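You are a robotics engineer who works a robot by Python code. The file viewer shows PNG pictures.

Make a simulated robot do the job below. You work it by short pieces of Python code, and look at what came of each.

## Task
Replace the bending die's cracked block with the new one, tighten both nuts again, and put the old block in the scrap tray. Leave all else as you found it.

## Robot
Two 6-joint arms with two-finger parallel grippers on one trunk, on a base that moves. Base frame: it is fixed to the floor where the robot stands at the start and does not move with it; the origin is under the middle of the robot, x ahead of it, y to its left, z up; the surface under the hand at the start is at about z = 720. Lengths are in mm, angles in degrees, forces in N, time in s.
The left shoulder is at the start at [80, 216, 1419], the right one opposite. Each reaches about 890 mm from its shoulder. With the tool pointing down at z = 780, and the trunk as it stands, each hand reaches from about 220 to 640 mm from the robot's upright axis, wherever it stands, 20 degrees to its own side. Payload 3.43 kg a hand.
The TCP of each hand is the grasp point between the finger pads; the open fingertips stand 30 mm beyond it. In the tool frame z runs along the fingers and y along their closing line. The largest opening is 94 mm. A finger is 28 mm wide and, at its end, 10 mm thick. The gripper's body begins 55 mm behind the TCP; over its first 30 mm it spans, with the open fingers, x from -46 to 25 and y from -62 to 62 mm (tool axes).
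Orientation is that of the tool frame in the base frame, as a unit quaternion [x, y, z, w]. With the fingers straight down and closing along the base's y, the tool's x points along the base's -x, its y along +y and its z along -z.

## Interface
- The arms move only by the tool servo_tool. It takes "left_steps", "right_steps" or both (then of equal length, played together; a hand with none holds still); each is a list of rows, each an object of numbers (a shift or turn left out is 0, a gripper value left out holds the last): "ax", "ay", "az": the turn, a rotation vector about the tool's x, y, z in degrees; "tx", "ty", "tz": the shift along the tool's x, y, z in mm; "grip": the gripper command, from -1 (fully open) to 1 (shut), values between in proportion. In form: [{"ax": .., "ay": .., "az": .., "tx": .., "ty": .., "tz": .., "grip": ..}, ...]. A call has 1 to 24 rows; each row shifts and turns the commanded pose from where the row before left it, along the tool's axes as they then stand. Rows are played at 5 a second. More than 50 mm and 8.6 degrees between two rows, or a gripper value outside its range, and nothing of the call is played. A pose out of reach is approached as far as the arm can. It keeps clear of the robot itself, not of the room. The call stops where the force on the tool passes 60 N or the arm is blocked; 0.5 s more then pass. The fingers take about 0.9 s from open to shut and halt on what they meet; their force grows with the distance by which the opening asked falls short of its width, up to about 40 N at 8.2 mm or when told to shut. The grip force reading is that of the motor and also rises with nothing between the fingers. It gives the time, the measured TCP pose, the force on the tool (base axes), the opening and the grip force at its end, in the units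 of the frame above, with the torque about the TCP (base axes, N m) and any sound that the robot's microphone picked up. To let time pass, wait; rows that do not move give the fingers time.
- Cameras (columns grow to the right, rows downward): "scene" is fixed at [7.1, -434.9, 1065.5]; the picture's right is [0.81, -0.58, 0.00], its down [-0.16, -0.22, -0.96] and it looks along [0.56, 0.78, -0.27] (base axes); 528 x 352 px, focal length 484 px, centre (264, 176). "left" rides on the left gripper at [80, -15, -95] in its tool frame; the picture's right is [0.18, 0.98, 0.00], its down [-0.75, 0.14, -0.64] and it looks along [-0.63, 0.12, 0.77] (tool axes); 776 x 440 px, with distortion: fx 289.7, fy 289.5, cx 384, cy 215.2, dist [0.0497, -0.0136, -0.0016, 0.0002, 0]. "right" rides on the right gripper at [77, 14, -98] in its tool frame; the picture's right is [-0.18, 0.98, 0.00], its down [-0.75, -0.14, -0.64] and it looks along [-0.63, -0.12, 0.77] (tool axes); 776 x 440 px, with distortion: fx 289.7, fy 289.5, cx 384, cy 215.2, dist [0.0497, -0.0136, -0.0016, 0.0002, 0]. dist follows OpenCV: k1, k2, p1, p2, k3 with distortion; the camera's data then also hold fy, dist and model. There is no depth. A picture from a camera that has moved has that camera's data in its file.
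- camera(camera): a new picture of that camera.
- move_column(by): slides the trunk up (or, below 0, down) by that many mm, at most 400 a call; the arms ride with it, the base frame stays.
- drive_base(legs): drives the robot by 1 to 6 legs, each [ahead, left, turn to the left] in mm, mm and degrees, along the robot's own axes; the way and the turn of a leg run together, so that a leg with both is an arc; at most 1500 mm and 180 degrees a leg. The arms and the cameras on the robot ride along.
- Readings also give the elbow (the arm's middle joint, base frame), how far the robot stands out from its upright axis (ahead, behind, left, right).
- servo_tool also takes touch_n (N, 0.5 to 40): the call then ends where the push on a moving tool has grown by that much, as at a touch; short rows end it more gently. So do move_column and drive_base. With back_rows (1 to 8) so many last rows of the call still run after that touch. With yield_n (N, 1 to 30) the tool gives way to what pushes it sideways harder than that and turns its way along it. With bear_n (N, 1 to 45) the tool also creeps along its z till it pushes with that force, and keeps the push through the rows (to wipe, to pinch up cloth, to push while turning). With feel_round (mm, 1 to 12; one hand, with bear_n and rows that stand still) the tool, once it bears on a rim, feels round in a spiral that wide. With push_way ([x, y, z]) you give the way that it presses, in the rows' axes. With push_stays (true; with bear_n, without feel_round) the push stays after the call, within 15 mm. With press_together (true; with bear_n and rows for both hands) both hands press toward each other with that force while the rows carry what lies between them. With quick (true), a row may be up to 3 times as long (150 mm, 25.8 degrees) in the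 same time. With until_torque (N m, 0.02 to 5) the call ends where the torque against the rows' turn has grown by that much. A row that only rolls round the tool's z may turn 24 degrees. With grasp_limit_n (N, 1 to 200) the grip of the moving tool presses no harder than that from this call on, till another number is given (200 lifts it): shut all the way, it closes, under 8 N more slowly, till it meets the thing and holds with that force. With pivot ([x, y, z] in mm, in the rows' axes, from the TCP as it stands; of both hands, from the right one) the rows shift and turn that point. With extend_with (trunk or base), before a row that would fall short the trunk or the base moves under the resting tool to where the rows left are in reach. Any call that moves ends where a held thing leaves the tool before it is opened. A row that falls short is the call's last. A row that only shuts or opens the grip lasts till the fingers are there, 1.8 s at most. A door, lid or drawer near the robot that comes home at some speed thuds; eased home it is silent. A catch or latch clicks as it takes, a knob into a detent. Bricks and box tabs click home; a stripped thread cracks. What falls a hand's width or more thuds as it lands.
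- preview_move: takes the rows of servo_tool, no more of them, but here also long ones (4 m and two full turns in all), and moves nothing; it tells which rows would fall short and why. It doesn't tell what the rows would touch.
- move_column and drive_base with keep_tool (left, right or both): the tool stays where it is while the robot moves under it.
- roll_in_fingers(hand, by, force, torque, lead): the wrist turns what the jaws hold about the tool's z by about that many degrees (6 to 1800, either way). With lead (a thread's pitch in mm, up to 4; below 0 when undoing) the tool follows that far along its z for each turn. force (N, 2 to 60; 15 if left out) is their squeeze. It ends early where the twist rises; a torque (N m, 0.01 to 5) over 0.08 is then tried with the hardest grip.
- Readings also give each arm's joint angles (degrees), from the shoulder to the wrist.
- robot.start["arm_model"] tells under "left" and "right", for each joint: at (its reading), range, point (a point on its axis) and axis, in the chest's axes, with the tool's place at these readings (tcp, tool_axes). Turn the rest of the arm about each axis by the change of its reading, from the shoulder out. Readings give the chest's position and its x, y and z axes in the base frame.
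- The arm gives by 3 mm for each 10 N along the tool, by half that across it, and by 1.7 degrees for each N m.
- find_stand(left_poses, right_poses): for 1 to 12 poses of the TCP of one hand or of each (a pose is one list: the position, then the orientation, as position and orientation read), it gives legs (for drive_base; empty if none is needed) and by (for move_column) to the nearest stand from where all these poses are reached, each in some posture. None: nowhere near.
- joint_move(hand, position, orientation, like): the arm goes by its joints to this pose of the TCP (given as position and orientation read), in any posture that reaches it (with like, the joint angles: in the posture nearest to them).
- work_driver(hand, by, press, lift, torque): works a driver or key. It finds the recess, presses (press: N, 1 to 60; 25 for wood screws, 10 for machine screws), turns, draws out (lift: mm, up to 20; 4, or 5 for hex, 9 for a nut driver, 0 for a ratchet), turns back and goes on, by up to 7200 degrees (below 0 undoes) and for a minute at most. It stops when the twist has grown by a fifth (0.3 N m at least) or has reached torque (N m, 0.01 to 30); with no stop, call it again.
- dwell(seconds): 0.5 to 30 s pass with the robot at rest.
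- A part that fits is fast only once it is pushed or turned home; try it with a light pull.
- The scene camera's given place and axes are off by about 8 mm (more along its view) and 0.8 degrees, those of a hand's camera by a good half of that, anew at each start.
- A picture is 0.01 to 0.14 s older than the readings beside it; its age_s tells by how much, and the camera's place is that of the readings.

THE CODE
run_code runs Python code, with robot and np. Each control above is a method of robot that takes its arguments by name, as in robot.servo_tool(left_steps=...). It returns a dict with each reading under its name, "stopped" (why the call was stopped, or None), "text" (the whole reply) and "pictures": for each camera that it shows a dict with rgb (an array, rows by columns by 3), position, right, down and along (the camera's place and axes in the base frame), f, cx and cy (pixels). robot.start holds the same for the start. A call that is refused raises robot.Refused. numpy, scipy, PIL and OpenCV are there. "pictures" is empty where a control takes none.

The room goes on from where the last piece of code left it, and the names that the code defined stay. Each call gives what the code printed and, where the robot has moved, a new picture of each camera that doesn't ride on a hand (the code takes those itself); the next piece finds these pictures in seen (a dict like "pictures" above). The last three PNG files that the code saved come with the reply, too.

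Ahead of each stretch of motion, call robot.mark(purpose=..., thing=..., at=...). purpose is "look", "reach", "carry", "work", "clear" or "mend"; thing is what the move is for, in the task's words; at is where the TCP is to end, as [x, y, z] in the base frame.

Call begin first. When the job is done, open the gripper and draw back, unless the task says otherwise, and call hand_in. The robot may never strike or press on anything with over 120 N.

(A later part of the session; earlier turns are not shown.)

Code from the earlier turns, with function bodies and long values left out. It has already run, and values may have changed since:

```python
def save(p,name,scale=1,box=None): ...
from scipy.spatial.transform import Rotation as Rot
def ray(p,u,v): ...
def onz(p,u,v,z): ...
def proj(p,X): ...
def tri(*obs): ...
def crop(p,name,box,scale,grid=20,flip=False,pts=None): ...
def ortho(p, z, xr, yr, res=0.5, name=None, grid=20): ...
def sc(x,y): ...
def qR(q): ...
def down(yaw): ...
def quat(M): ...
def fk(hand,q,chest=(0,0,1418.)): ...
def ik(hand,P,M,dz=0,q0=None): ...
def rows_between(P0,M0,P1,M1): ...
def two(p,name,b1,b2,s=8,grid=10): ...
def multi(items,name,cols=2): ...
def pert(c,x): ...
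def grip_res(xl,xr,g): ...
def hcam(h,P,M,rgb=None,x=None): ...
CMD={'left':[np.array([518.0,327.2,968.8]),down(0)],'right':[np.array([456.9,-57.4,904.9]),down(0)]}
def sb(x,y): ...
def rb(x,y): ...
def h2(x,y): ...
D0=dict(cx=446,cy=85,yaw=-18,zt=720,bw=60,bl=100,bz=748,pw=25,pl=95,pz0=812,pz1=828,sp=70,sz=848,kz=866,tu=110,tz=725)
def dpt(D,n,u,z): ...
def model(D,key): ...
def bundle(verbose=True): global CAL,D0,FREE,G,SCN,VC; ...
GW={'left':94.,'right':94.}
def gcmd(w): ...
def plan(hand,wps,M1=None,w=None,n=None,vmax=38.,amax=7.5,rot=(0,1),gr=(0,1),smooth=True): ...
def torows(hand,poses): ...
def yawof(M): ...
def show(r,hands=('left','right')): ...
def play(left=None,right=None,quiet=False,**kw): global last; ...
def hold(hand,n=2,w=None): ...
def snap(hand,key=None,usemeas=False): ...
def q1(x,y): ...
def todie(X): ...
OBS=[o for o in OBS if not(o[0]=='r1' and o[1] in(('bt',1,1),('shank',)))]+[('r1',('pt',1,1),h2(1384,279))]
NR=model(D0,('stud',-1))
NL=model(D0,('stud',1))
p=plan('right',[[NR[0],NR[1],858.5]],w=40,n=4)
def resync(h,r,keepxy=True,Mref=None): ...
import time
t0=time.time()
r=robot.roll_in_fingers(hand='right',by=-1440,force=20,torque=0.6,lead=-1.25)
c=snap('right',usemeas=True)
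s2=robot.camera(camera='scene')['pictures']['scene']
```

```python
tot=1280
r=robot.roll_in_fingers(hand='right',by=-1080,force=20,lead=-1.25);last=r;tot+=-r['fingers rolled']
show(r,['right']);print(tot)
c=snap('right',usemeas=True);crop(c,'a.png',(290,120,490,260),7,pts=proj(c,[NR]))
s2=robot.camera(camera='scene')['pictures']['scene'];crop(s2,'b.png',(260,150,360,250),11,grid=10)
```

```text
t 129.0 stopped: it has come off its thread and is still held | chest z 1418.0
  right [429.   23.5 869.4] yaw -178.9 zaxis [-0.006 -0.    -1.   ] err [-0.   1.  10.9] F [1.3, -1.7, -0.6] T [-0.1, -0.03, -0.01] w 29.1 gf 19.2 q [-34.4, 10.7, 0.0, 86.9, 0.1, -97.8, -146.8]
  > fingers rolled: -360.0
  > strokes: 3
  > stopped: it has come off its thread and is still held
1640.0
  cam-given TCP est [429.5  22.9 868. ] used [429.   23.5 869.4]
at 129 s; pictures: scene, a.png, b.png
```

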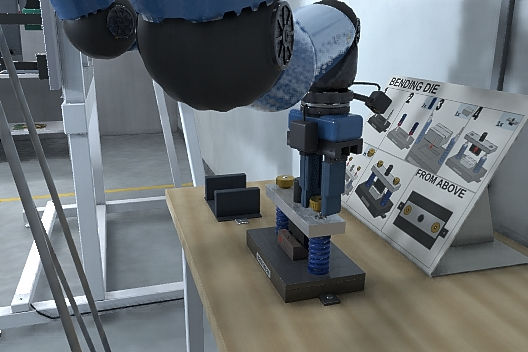

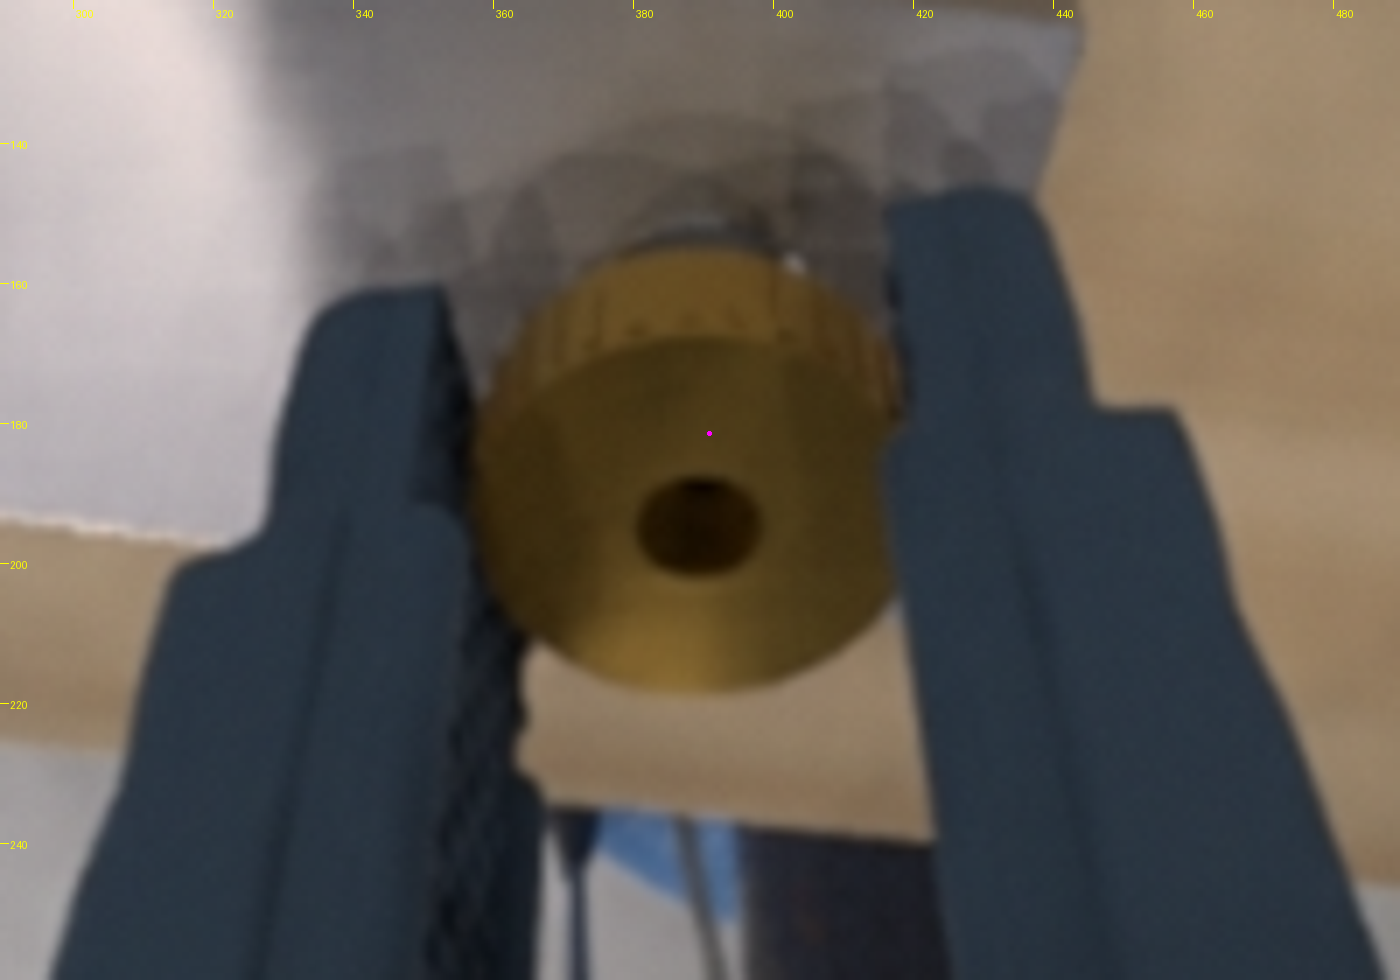

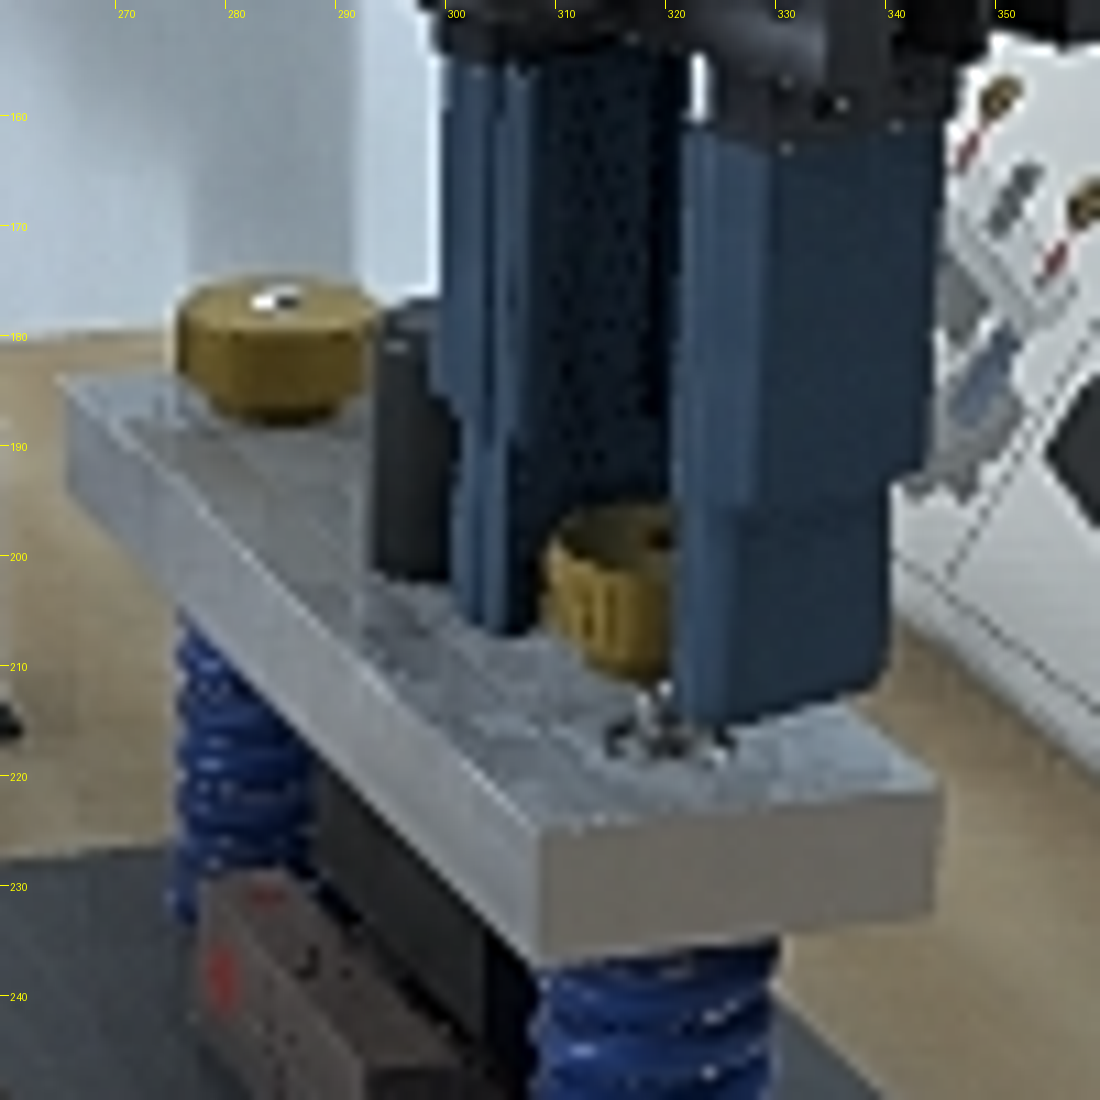

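```python
CMD['right']=[np.array([429.,22.7,868.2]),down(181.1)];GW['right']=0
PR=dpt(D0,-10,-190,752.3)
robot.mark(purpose='carry',thing='right nut',at=PR.round(1).tolist())
up=plan('right',[[429,22.7,892]],n=4)
sv=[a.copy() for a in CMD['right']];CMD['right']=[up[-1][0],up[-1][1]]
rest_=plan('right',[dpt(D0,-5,-150,892),[PR[0],PR[1],850],[PR[0],PR[1],760]],down(72),n=20,rot=(0,1))
CMD['right']=sv
pr_=up+rest_
print(max(abs(r_['az']) for r_ in torows('right',pr_)))
pl_=hold('left',6)+plan('left',[[NL[0]+4,NL[1]+12,915],[NL[0],NL[1],886]],down(-18),w=48,n=18,gr=(0,0.7))
r=play(right=pr_,left=pl_)
c=snap('left','l1')
pts=proj(c,[model(D0,k) for k in [('stud',-1),('shank',),('stud',1),('pt',1,-1),('pt',-1,-1),('pt',1,1),('pt',-1,1)]]);print(pts)
crop(c,'a.png',(0,0,500,230),3.2,pts=pts)
c2=snap('right','r3');save(c2,'b.png',2)
```

```text
7.273333333333345
t 134.5 stopped: None | chest z 1418.0
  left [473.7 158.9 884.7] yaw -17.9 zaxis [-0.004 -0.001 -1.   ] err [ 0.3 -0.6 -1.3] F [-0.7, 0.2, -0.8] T [-0.04, 0.02, 0.0] w 48.1 gf 0.2 q [-8.0, 6.8, 0.0, 94.7, 0.1, -101.8, -9.8]
  right [382.2 -85.5 761.8] yaw 72.3 zaxis [-0.01  0.   -1.  ] err [-0.9  1.1  1.8] F [0.3, 0.8, -0.3] T [-0.03, 0.02, 0.01] w 28.9 gf 38.6 q [-23.2, -2.1, 0.0, 82.8, 0.1, -81.1, -49.3]
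  > left joints allow a turn about the tool's z of: [160.0, -180.0]
  > right joints allow a turn about the tool's z of: [220.0, -120.0]
  cam-given TCP est [473.5 159.2 885.1] used [473.4 159.5 886. ]
[[ 83.83731091  94.57830285]
 [232.92499626 141.01466661]
 [385.80669928 150.85247499]
 [ 84.22974729 124.3164704 ]
 [ 29.29227509   9.98659809]
 [411.9775886  180.69495754]
 [437.04851436  98.08159858]]
  cam-given TCP est [384.8 -85.7 761.4] used [383.1 -86.6 760. ]
at 134 s; pictures: scene, a.png, b.png
```

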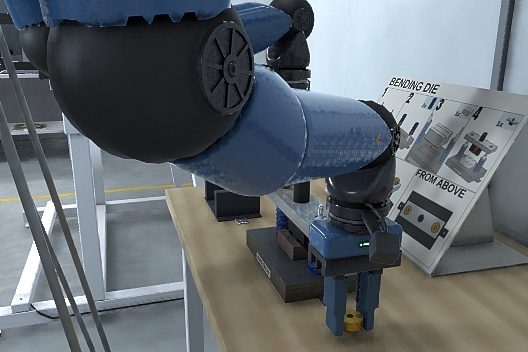

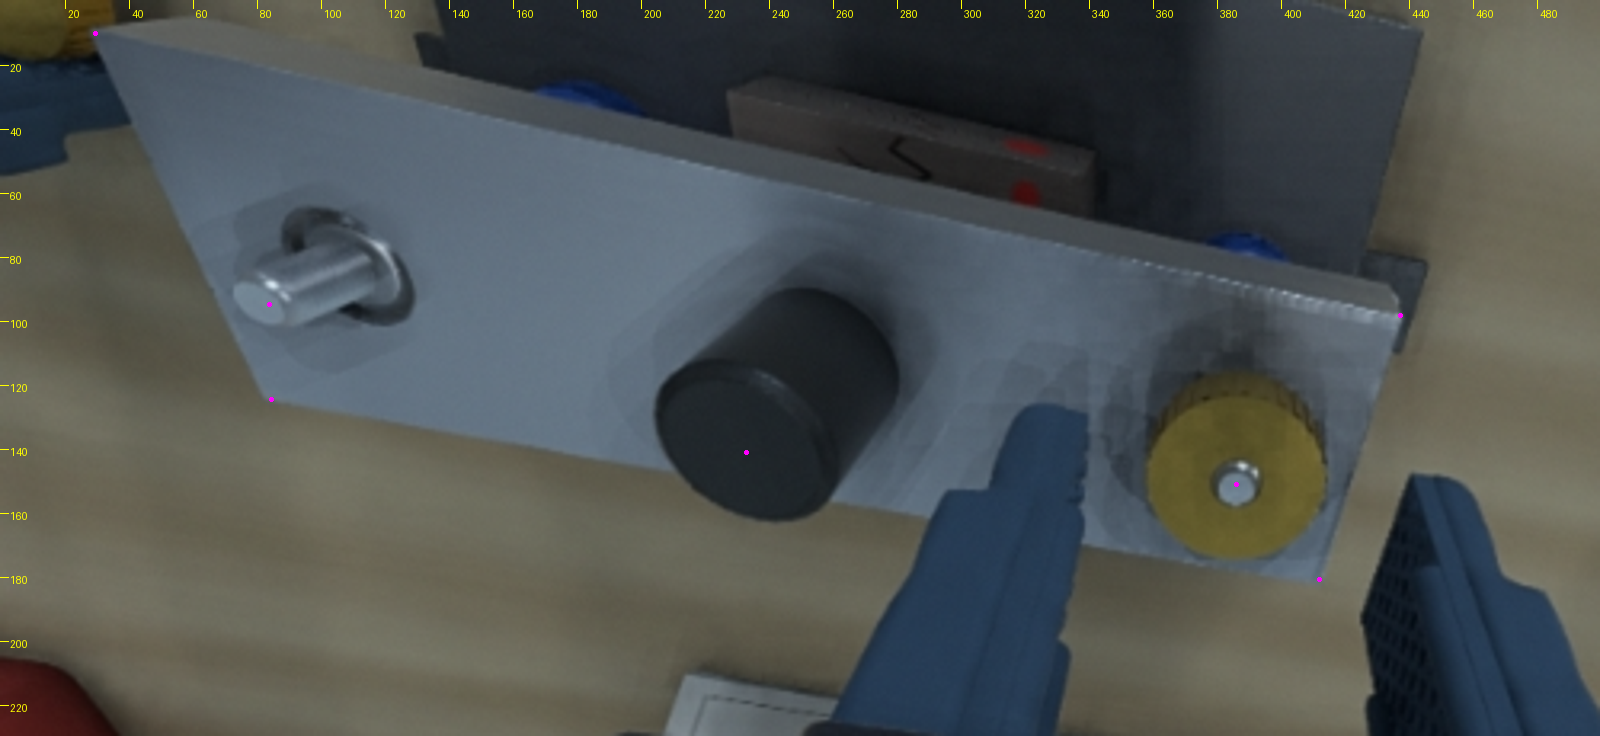

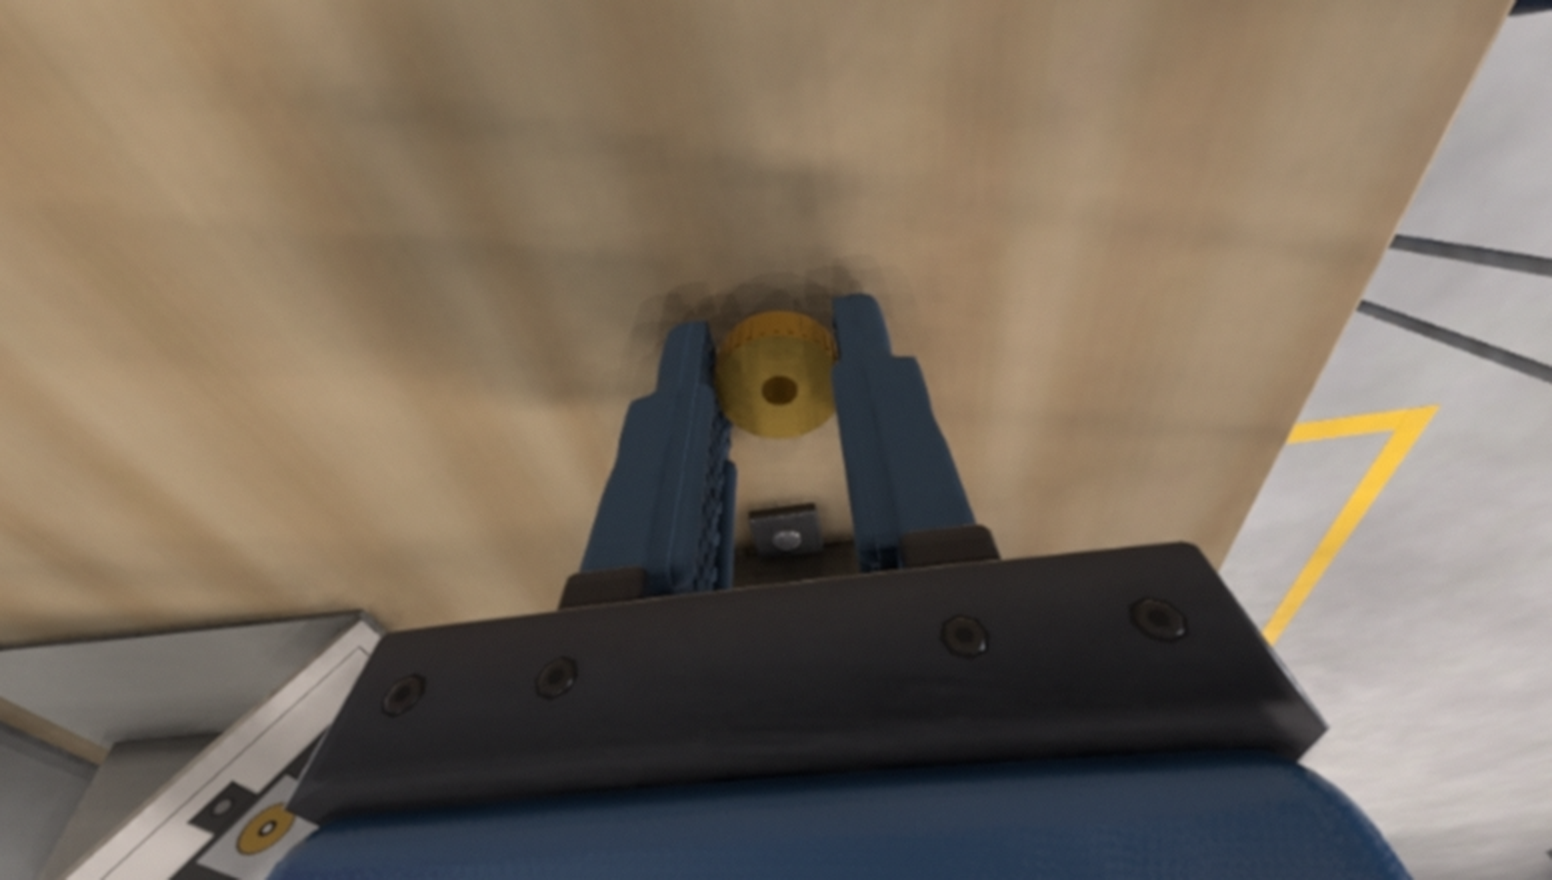

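```python
P=CMD['right'][0].copy()
r=play(right=[(P-[0,0,d],down(72),None) for d in (3,5,6.5,8,9.5,11,12.5)],touch_n=2.5)
c2=snap('right',usemeas=True);crop(c2,'b.png',(290,120,490,260),7)
def l1(x,y): return (x/3.2-.5,y/3.2-.5)
OBS+=[('l1',('stud',1),l1(1236,487)),('l1',('stud',-1),l1(257,301)),('l1',('pt',-1,-1),l1(92,30)),('l1',('pt',1,-1),l1(266,398)),('l1',('pt',1,1),l1(1319,580)),('l1',('pt',-1,1),l1(1403,314)),('l1',('bt',-1,1),l1(1422,32)),('l1','blkA',l1(726,93)),('l1','boardR',l1(686,674)),
  ('r2',('stud',-1),(290+693/7-.5,120+531/7-.5)),('r2',('pt',-1,-1),(290+280/7-.5,120+96/7-.5)),('r2',('pt',1,-1),(290+478/7-.5,120+697/7-.5)),('r2','boardR',(290+730/7-.5,120+939/7-.5)),('r3',('tab',-1),h2(787,540))]
bundle()
```

```text
t 136.6 stopped: stopped in row 7 (right hand): the force on the tool changed by as much as was asked; the commanded pose now lies on the row's line, as far along as the tool got | chest z 1418.0
  right [381.5 -86.7 750.3] yaw 72.3 zaxis [-0.01  0.   -1.  ] err [0. 0. 0.] F [-0.7, 0.1, 1.4] T [-0.01, -0.02, -0.01] w 28.9 gf 38.7 q [-23.1, -1.7, 0.0, 80.2, 0.1, -79.0, -49.3]
  > right joints allow a turn about the tool's z of: [220.0, -120.0]
  > stopped in row 7 (right hand): the force on the tool changed by as much as was asked; the commanded pose now lies on the row's line, as far along as the tool got
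  cam-given TCP est [382.7 -85.6 750.3] used [381.5 -86.7 750.3]
L [-7.81  0.24 -5.34  0.18  0.28 -0.45] R [ 2.13 -1.69  4.54 -0.02 -0.33  0.14] S [-1.08 -6.93 -0.65 -0.55  0.06  0.38]
G [ 13.6  47.2  23.1 -62.2  39.4  21.6  22.7  47.  -72.4]
{'cx': (451.5, 0.5), 'cy': (91.0, 0.3), 'yaw': (-18.0, 0.1), 'zt': (718.9, 1.0), 'bw': (59.4, 0.2), 'bl': (99.7, 0.3), 'bz': (744.9, 0.9), 'pw': (26.7, 0.1), 'pl': (94.9, 0.2), 'pz0': (808.0, 0.8), 'pz1': (824.8, 0.8), 'sp': (72.2, 0.2), 'sz': (842.8, 0.8), 'kz': (860.3, 0.8), 'tu': (111.9, 0.6), 'tz': (724.2, 1.0)}
{'boardR': [587.0, -53.4, 720.4], 'boardL': [727.4, 341.7, 722.6], 'tabc': [440.7, 573.8, 718.9], 'rest1': [562.8, 420.9, 773.8], 'rest2': [525.9, 309.7, 775.0], 'blkA': [417.3, 65.6, 767.7], 'blkB': [438.8, 131.7, 766.9], 'blkA0': [416.7, 65.4, 745.8], 'tray1': [518.7, -434.4, 752.5]}
views {'r0': [0.01, -0.11, -0.28, 0.04, -0.04, -0.08], 'l0': [0.13, -0.25, 0.2, -0.04, -0.02, 0.0], 'r1': [-0.26, 0.33, 0.57, -0.0, -0.01, 0.09], 'r2': [0.17, 0.03, 0.01, 0.0, 0.01, 0.01], 'l1': [0.25, -0.05, -0.39, -0.0, 0.06, 0.05], 'r3': [-0.31, 0.11, -0.04, 0.0, 0.01, 0.02]}
big [('r1', ('stud', 1), [1.9, 1.3])] rms 0.5556247957193461
studs [429.2  22.3 842.8] [473.8 159.7 842.8]
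at 137 s; pictures: scene, b.png
```

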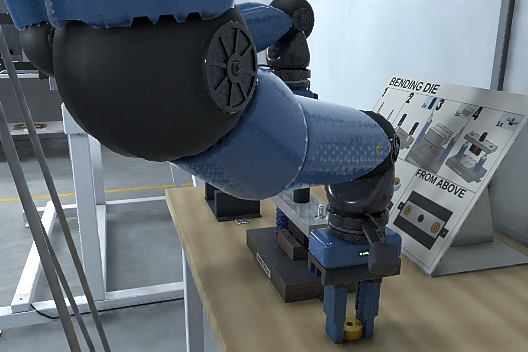

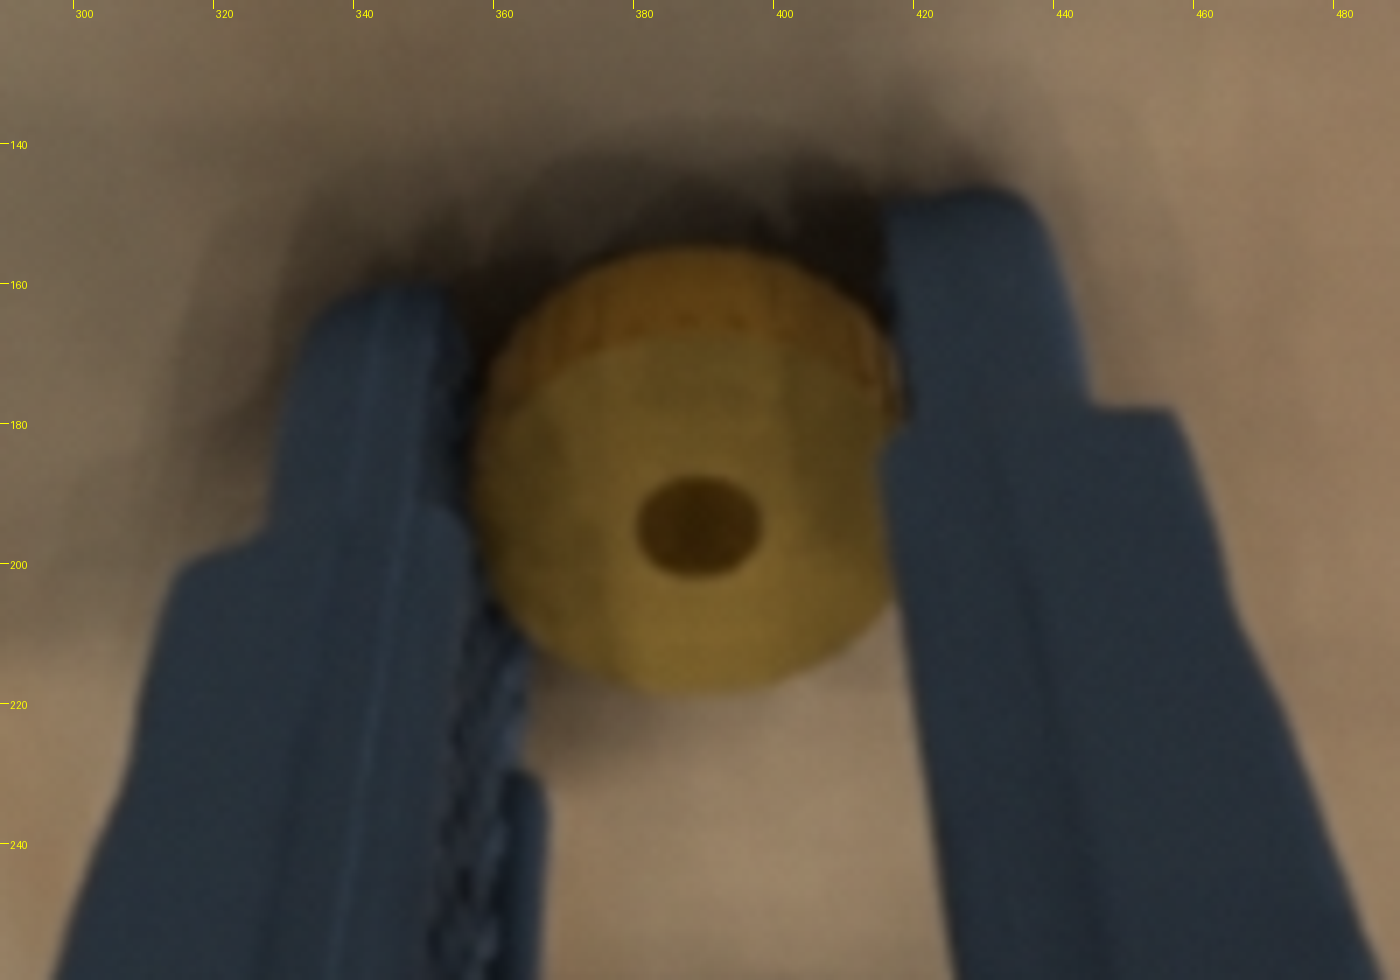

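```python
NUTR=np.array([382.6,-86.2,750.6])
CMD['right']=[NUTR.copy(),down(72)];GW['right']=29
robot.mark(purpose='clear',thing='right nut',at=[383,-86,885])
r=play(right=hold('right',3,w=46),quiet=True)
c2=snap('right');crop(c2,'b.png',(290,120,490,260),4)
NL=model(D0,('stud',1));NR=model(D0,('stud',-1))
robot.mark(purpose='reach',thing='left nut',at=[473.7,159.6,858.5])
r=play(right=plan('right',[NUTR+[0,0,135]],w=68,n=6,gr=(0.3,1)),left=plan('left',[[473.7,159.6,859.0]],w=42,n=5))
r=play(left=hold('left',1,w=0)+hold('left',3))
c=snap('left','l2');crop(c,'a.png',(290,100,490,240),7,pts=proj(c,[NL]))
```

```text
cam-given TCP est [384.3 -85.8 750.5] used [382.6 -86.2 750.6]
t 139.7 stopped: None | chest z 1418.0
  left [474.4 158.5 858.9] yaw -18.1 zaxis [-0.008 -0.001 -1.   ] err [ 0.7 -1.1 -0.1] F [0.6, 0.1, 0.3] T [0.02, 0.01, -0.02] w 41.9 gf 0.0 q [-8.1, 6.8, 0.0, 90.0, 0.1, -97.2, -9.7]
  right [380.6 -86.2 885.8] yaw 72.3 zaxis [-0.001  0.002 -1.   ] err [-2.   0.   0.2] F [1.0, 0.0, 0.8] T [-0.03, -0.02, -0.01] w 68.2 gf 0.0 q [-23.0, -4.2, 0.0, 107.5, 0.1, -103.3, -49.3]
  > left joints allow a turn about the tool's z of: [160.0, -180.0]
  > right joints allow a turn about the tool's z of: [220.0, -120.0]
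t 140.8 stopped: None | chest z 1418.0
  left [474.7 158.8 858.5] yaw -17.9 zaxis [-0.006 -0.001 -1.   ] err [ 1.  -0.8 -0.5] F [-0.3, -1.3, 0.7] T [-0.01, -0.01, 0.07] w 29.2 gf 39.6 q [-8.1, 6.9, 0.0, 89.9, 0.1, -97.1, -9.7]
  > left joints allow a turn about the tool's z of: [160.0, -180.0]
  cam-given TCP est [473.9 160.  858.9] used [473.7 159.6 859. ]
at 141 s; pictures: scene, b.png, a.png
```

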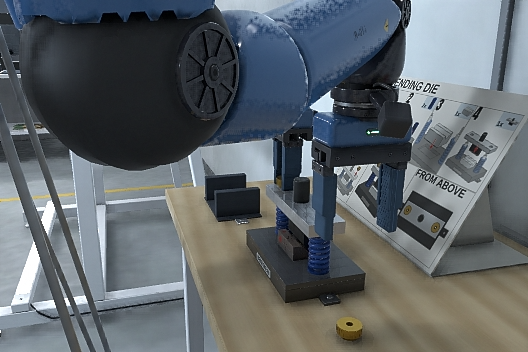

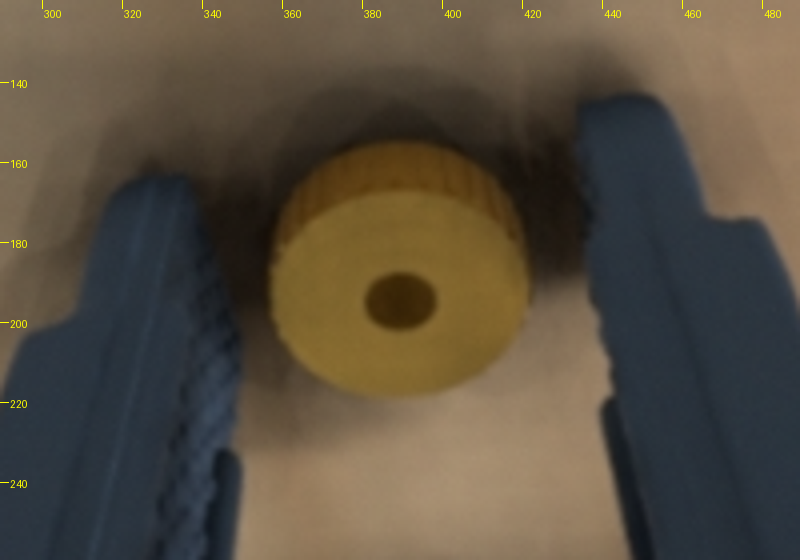

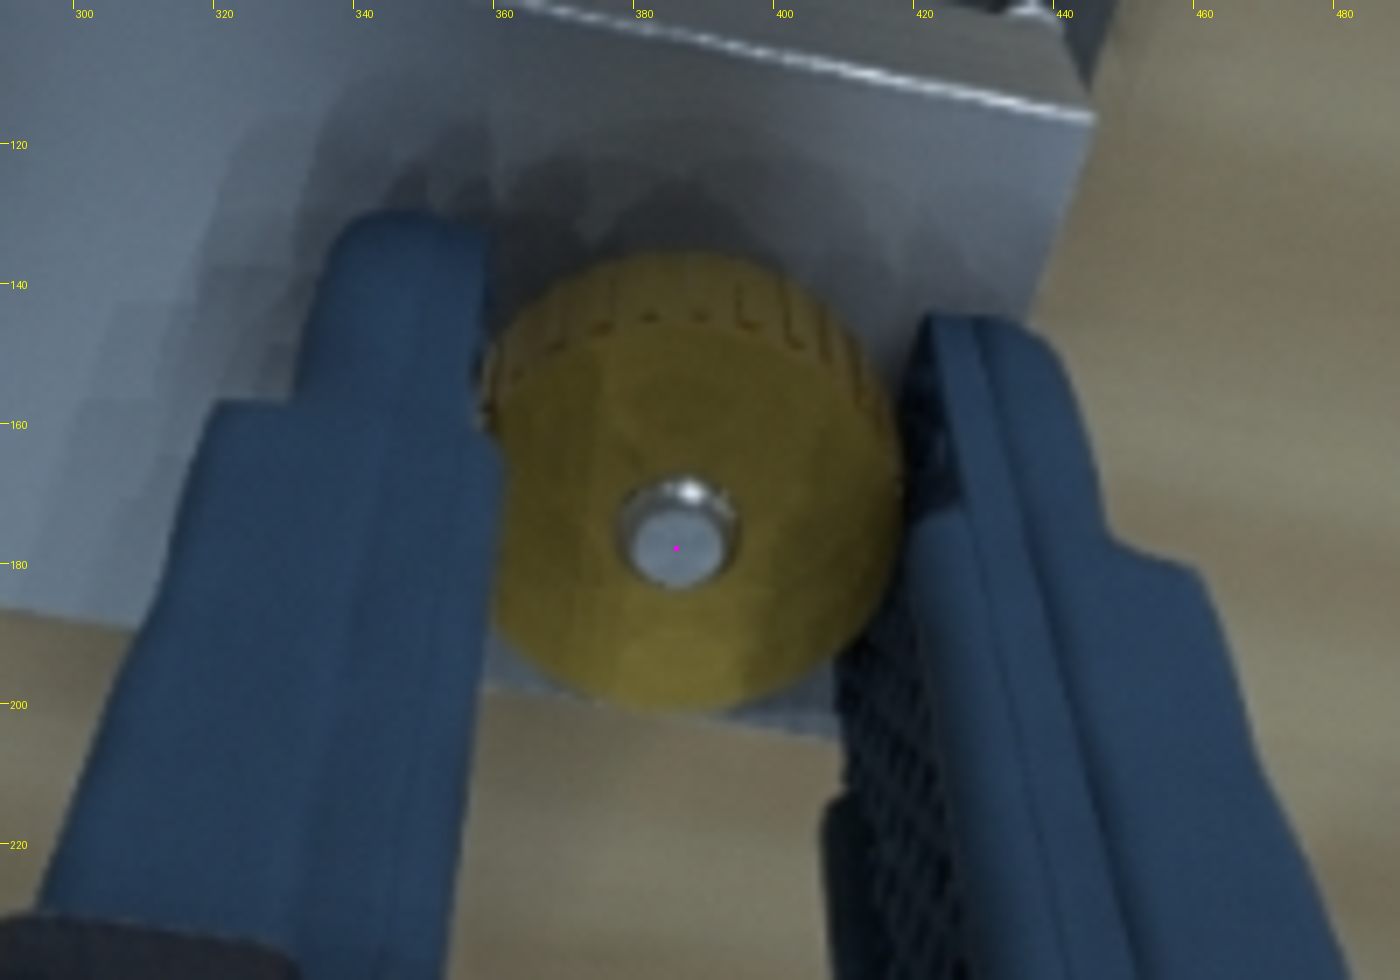

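```python
OBS+=[('l2',('stud',1),(290+677/7-.5,100+549/7-.5)),('l2',('pt',-1,1),(290+1097/7-.5,100+117/7-.5))]
robot.mark(purpose='work',thing='left nut',at=[473.7,159.6,868])
P=CMD['left'][0].copy();yaw=-18;prev=0
for k in range(8):
    yaw+=0.6
    r=play(left=[(P,down(yaw),None)],quiet=True)
    tz=r['left_ft_torque'][2];print(round(yaw,1),r['time_s'],r['left_ft_torque'],r['left_force'],r['left_joint angles'][-1])
    if k>=1 and abs(tz)<prev+0.03: break
    prev=abs(tz)
totL=yaw+18
```

```text
-17.4 141.3 [-0.05, 0.0, -0.12] [-0.4, 0.3, 1.8] -9.5
-16.8 141.7 [0.04, -0.02, -0.11] [-0.5, -0.2, 0.7] -8.6
at 142 s; pictures: scene
```

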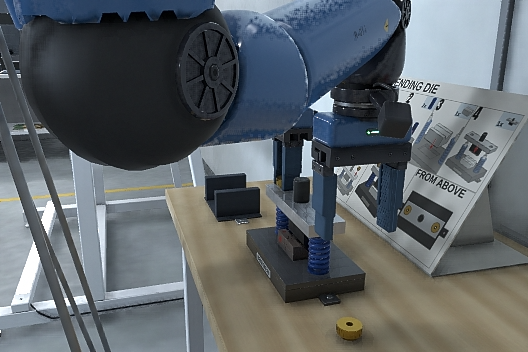

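```python
r=robot.roll_in_fingers(hand='left',by=-1800,force=20,torque=0.6,lead=-1.25);last=r;totL+=-r['fingers rolled']
show(r,['left']);print(totL)
c=snap('left',usemeas=True);crop(c,'a.png',(290,100,490,240),7,pts=proj(c,[NL]))
s2=robot.camera(camera='scene')['pictures']['scene'];crop(s2,'b.png',(240,150,360,280),8,grid=10)
```

```text
t 202.8 stopped: None | chest z 1418.0
  left [472.2 160.2 861.5] yaw 143.4 zaxis [-0.013 -0.    -1.   ] err [-1.5  0.6  2.5] F [-0.5, 0.1, 0.6] T [0.03, 0.04, 0.01] w 45.3 gf 0.1 q [-8.0, 6.7, 0.0, 90.7, 0.2, -98.1, 151.3]
  > fingers rolled: -880.0
  > strokes: 6
881.2
  cam-given TCP est [472.3 159.4 861. ] used [472.2 160.2 861.5]
at 203 s; pictures: scene, a.png, b.png
```

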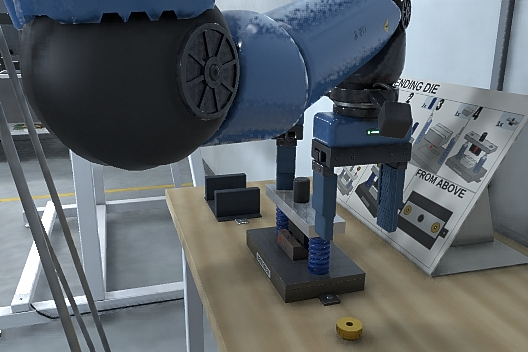

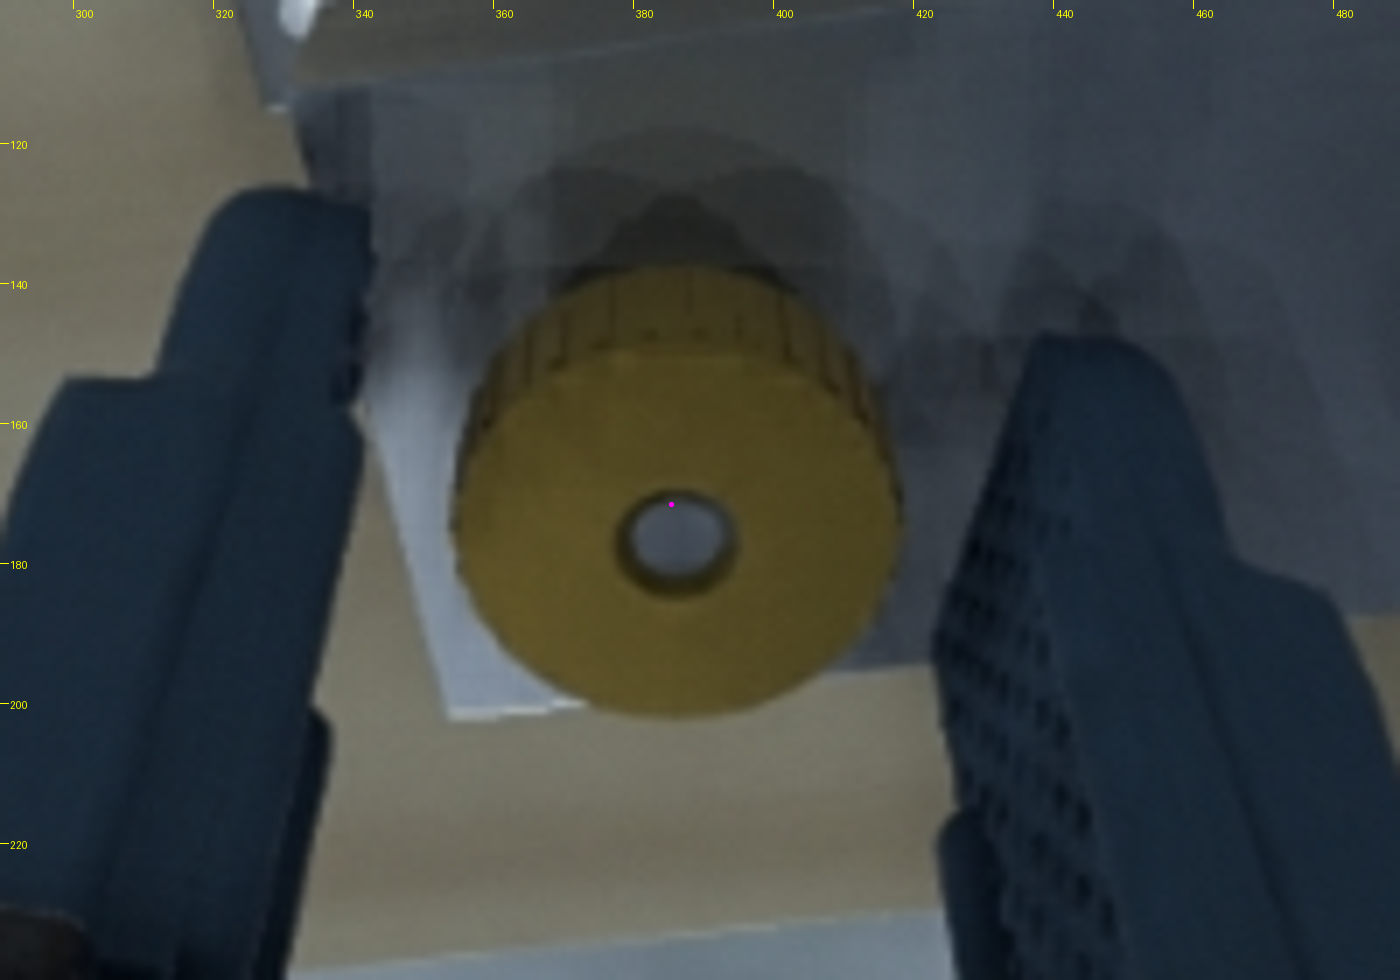

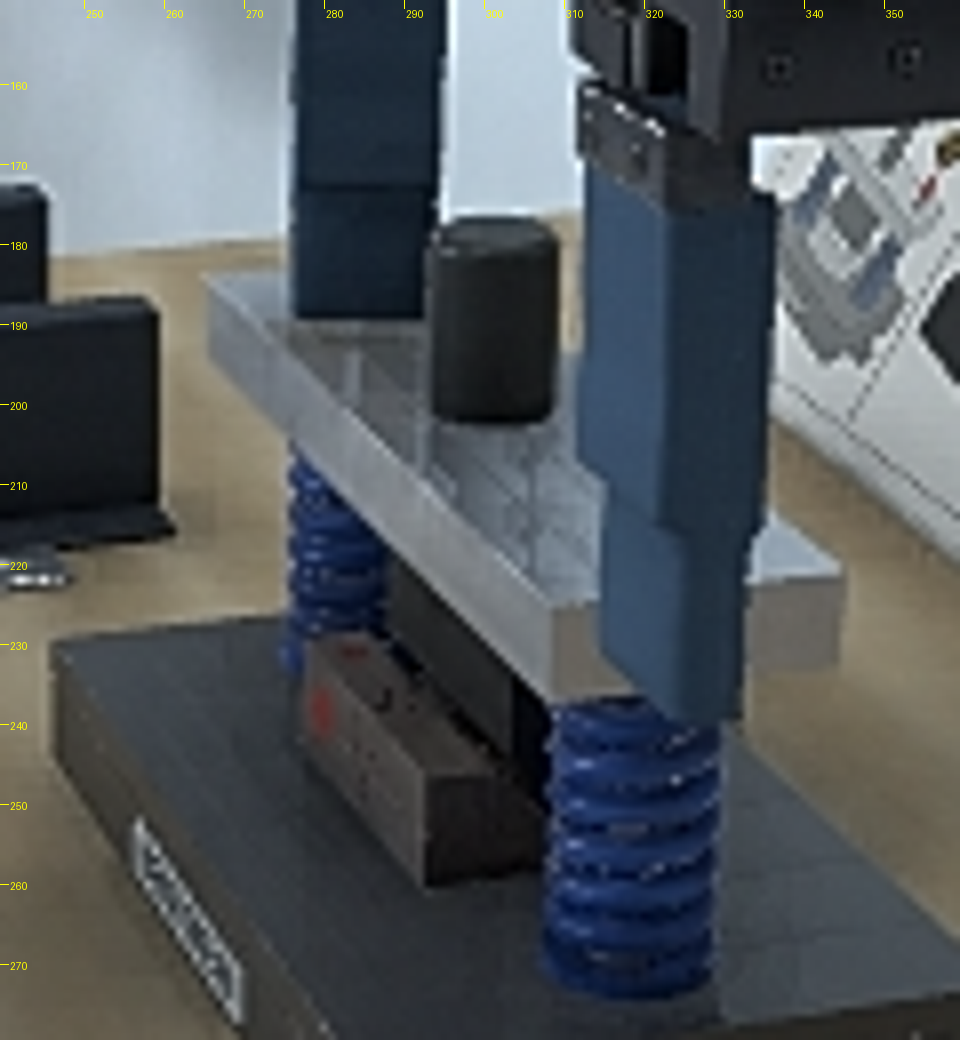

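```python
r=robot.roll_in_fingers(hand='left',by=-1080,force=20,lead=-1.25);last=r;totL+=-r['fingers rolled']
show(r,['left']);print(totL)
c=snap('left',usemeas=True);crop(c,'a.png',(290,100,490,240),7,pts=proj(c,[NL]))
s2=robot.camera(camera='scene')['pictures']['scene'];crop(s2,'b.png',(240,150,360,280),8,grid=10)
```

```text
t 282.4 stopped: None | chest z 1418.0
  left [472.7 160.2 865. ] yaw -13.2 zaxis [-0.018  0.004 -1.   ] err [-1.   0.6  6. ] F [0.0, -0.4, 0.2] T [0.03, 0.04, 0.0] w 45.5 gf 0.0 q [-8.1, 7.0, 0.0, 90.9, -0.1, -98.8, -5.0]
  > fingers rolled: -803.0
  > strokes: 7
1684.2
  cam-given TCP est [471.6 160.9 864.2] used [472.7 160.2 865. ]
at 282 s; pictures: scene, a.png, b.png
```

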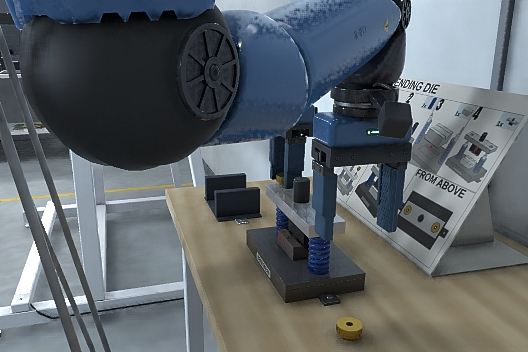

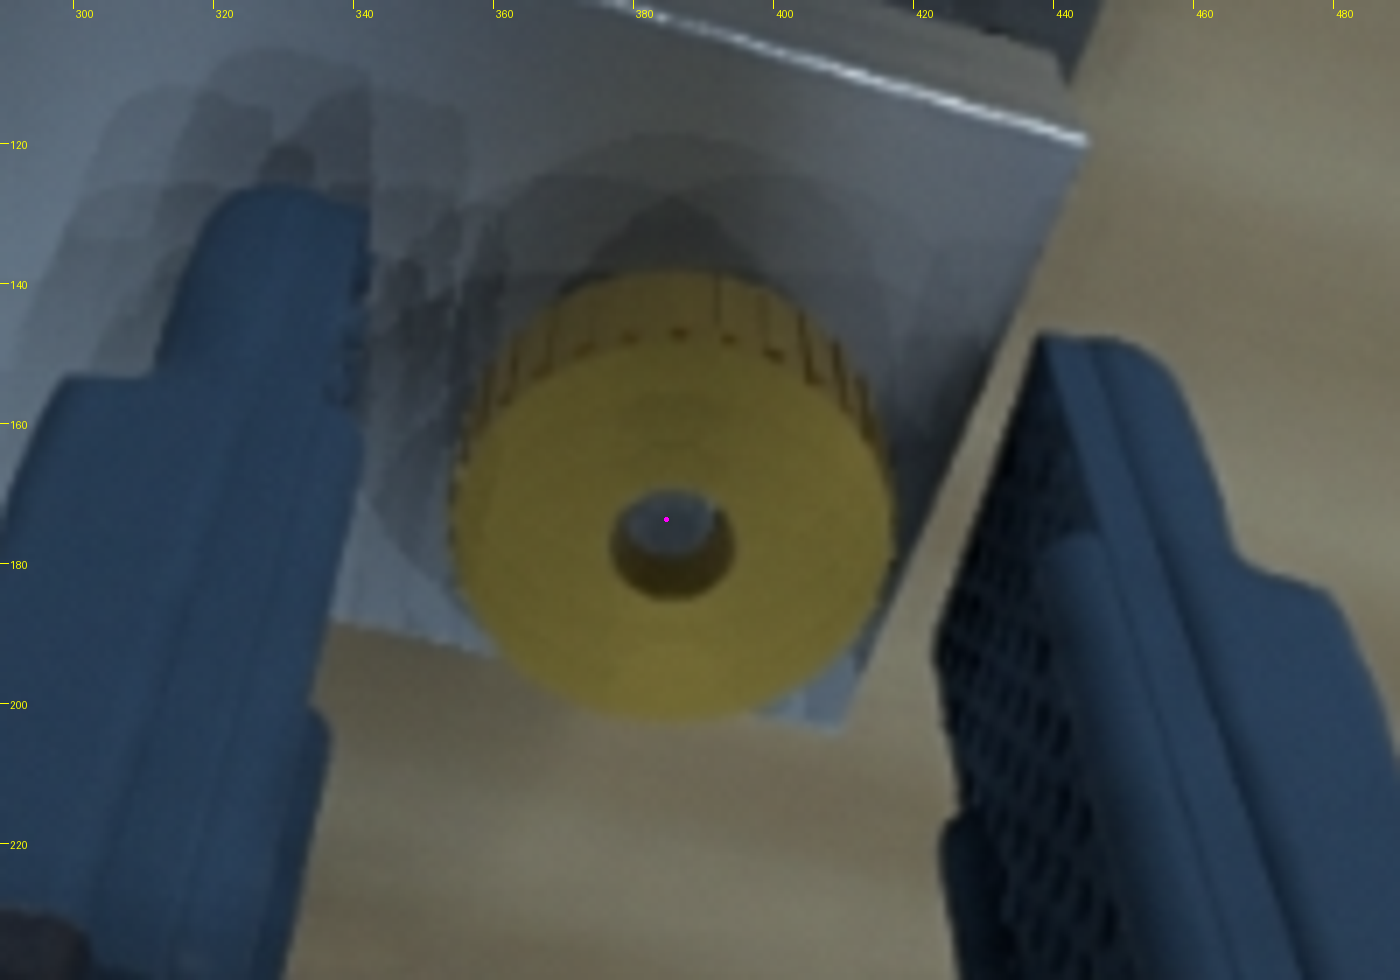

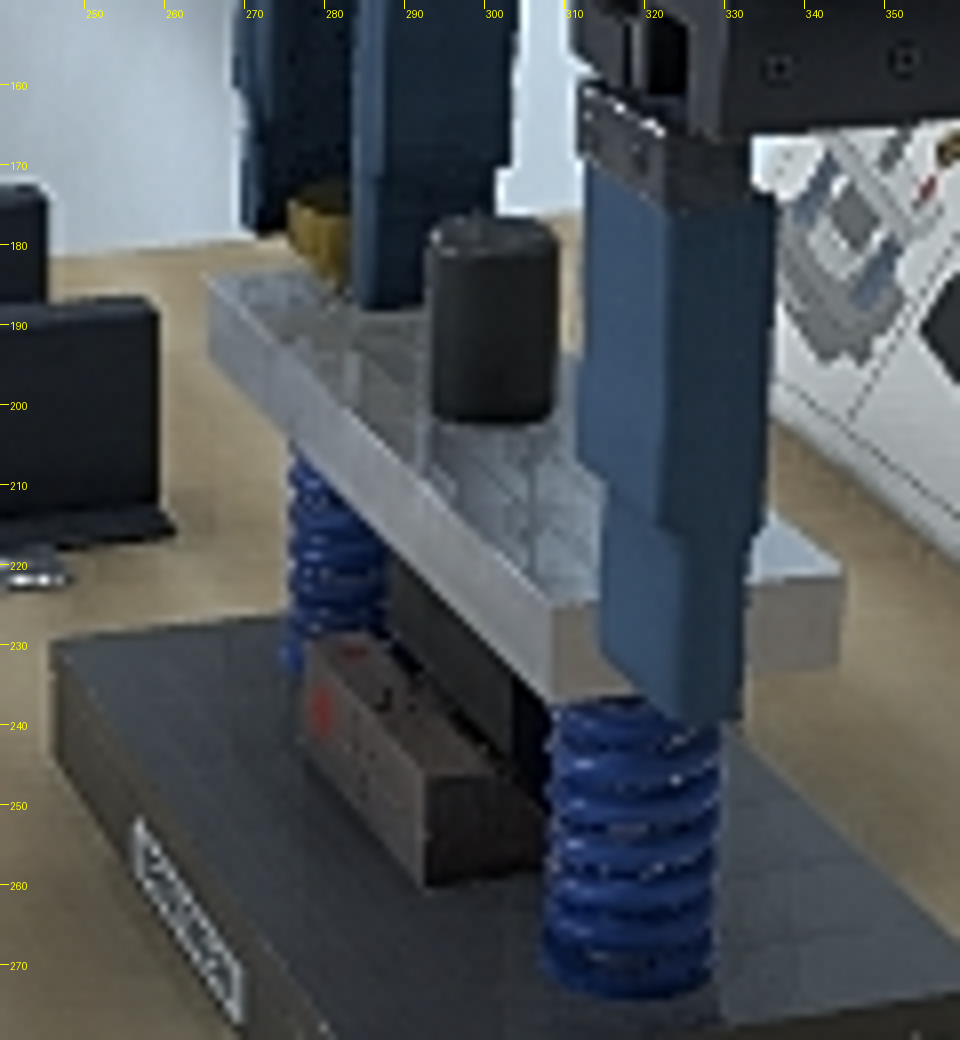

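```python
Mm=qR(r['left_orientation']);tilt=Rot.from_matrix(Mm@down(yawof(Mm)).T).as_rotvec(degrees=True);print(tilt)
CMD['left']=[np.array([472.3,160.3,864.8]),Rot.from_rotvec(tilt*0.85,degrees=True).as_matrix()@down(-13.2)]
GW['left']=45
r=play(left=plan('left',[[473.4,159.7,864.6]],down(-13.2),n=2))
c=snap('left');crop(c,'b.png',(290,100,490,240),4,pts=proj(c,[NL]))
r=robot.roll_in_fingers(hand='left',by=-540,force=20,lead=-1.25);last=r;totL+=-r['fingers rolled']
show(r,['left']);print(totL)
c=snap('left',usemeas=True);crop(c,'a.png',(290,100,490,240),7,pts=proj(c,[NL]))
```

```text
[ 2.32553775e-01  1.01163362e+00 -4.36244309e-05]
t 283.1 stopped: None | chest z 1418.0
  left [474.6 158.6 865. ] yaw -13.2 zaxis [ 0.     0.004 -1.   ] err [ 1.2 -1.1  0.4] F [-0.1, 0.6, -0.1] T [-0.01, 0.01, 0.01] w 45.5 gf 0.0 q [-8.3, 6.6, 0.0, 91.3, -0.2, -98.0, -4.8]
  > left joints allow a turn about the tool's z of: [160.0, -170.0]
  cam-given TCP est [473.  158.7 863.2] used [473.4 159.7 864.6]
t 291.3 stopped: it has come off its thread and is still held | chest z 1418.0
  left [472.1 159.9 869.7] yaw 137.1 zaxis [-0.004  0.001 -1.   ] err [-1.3  0.2  5.1] F [0.0, 0.4, -0.2] T [-0.01, 0.01, -0.02] w 28.7 gf 20.0 q [-8.0, 6.4, 0.0, 92.5, 0.0, -99.1, 145.1]
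  > fingers rolled: -150.0
  > strokes: 2
  > stopped: it has come off its thread and is still held
1834.2
  cam-given TCP est [471.9 160.8 869.6] used [472.1 159.9 869.7]
at 291 s; pictures: scene, b.png, a.png
```

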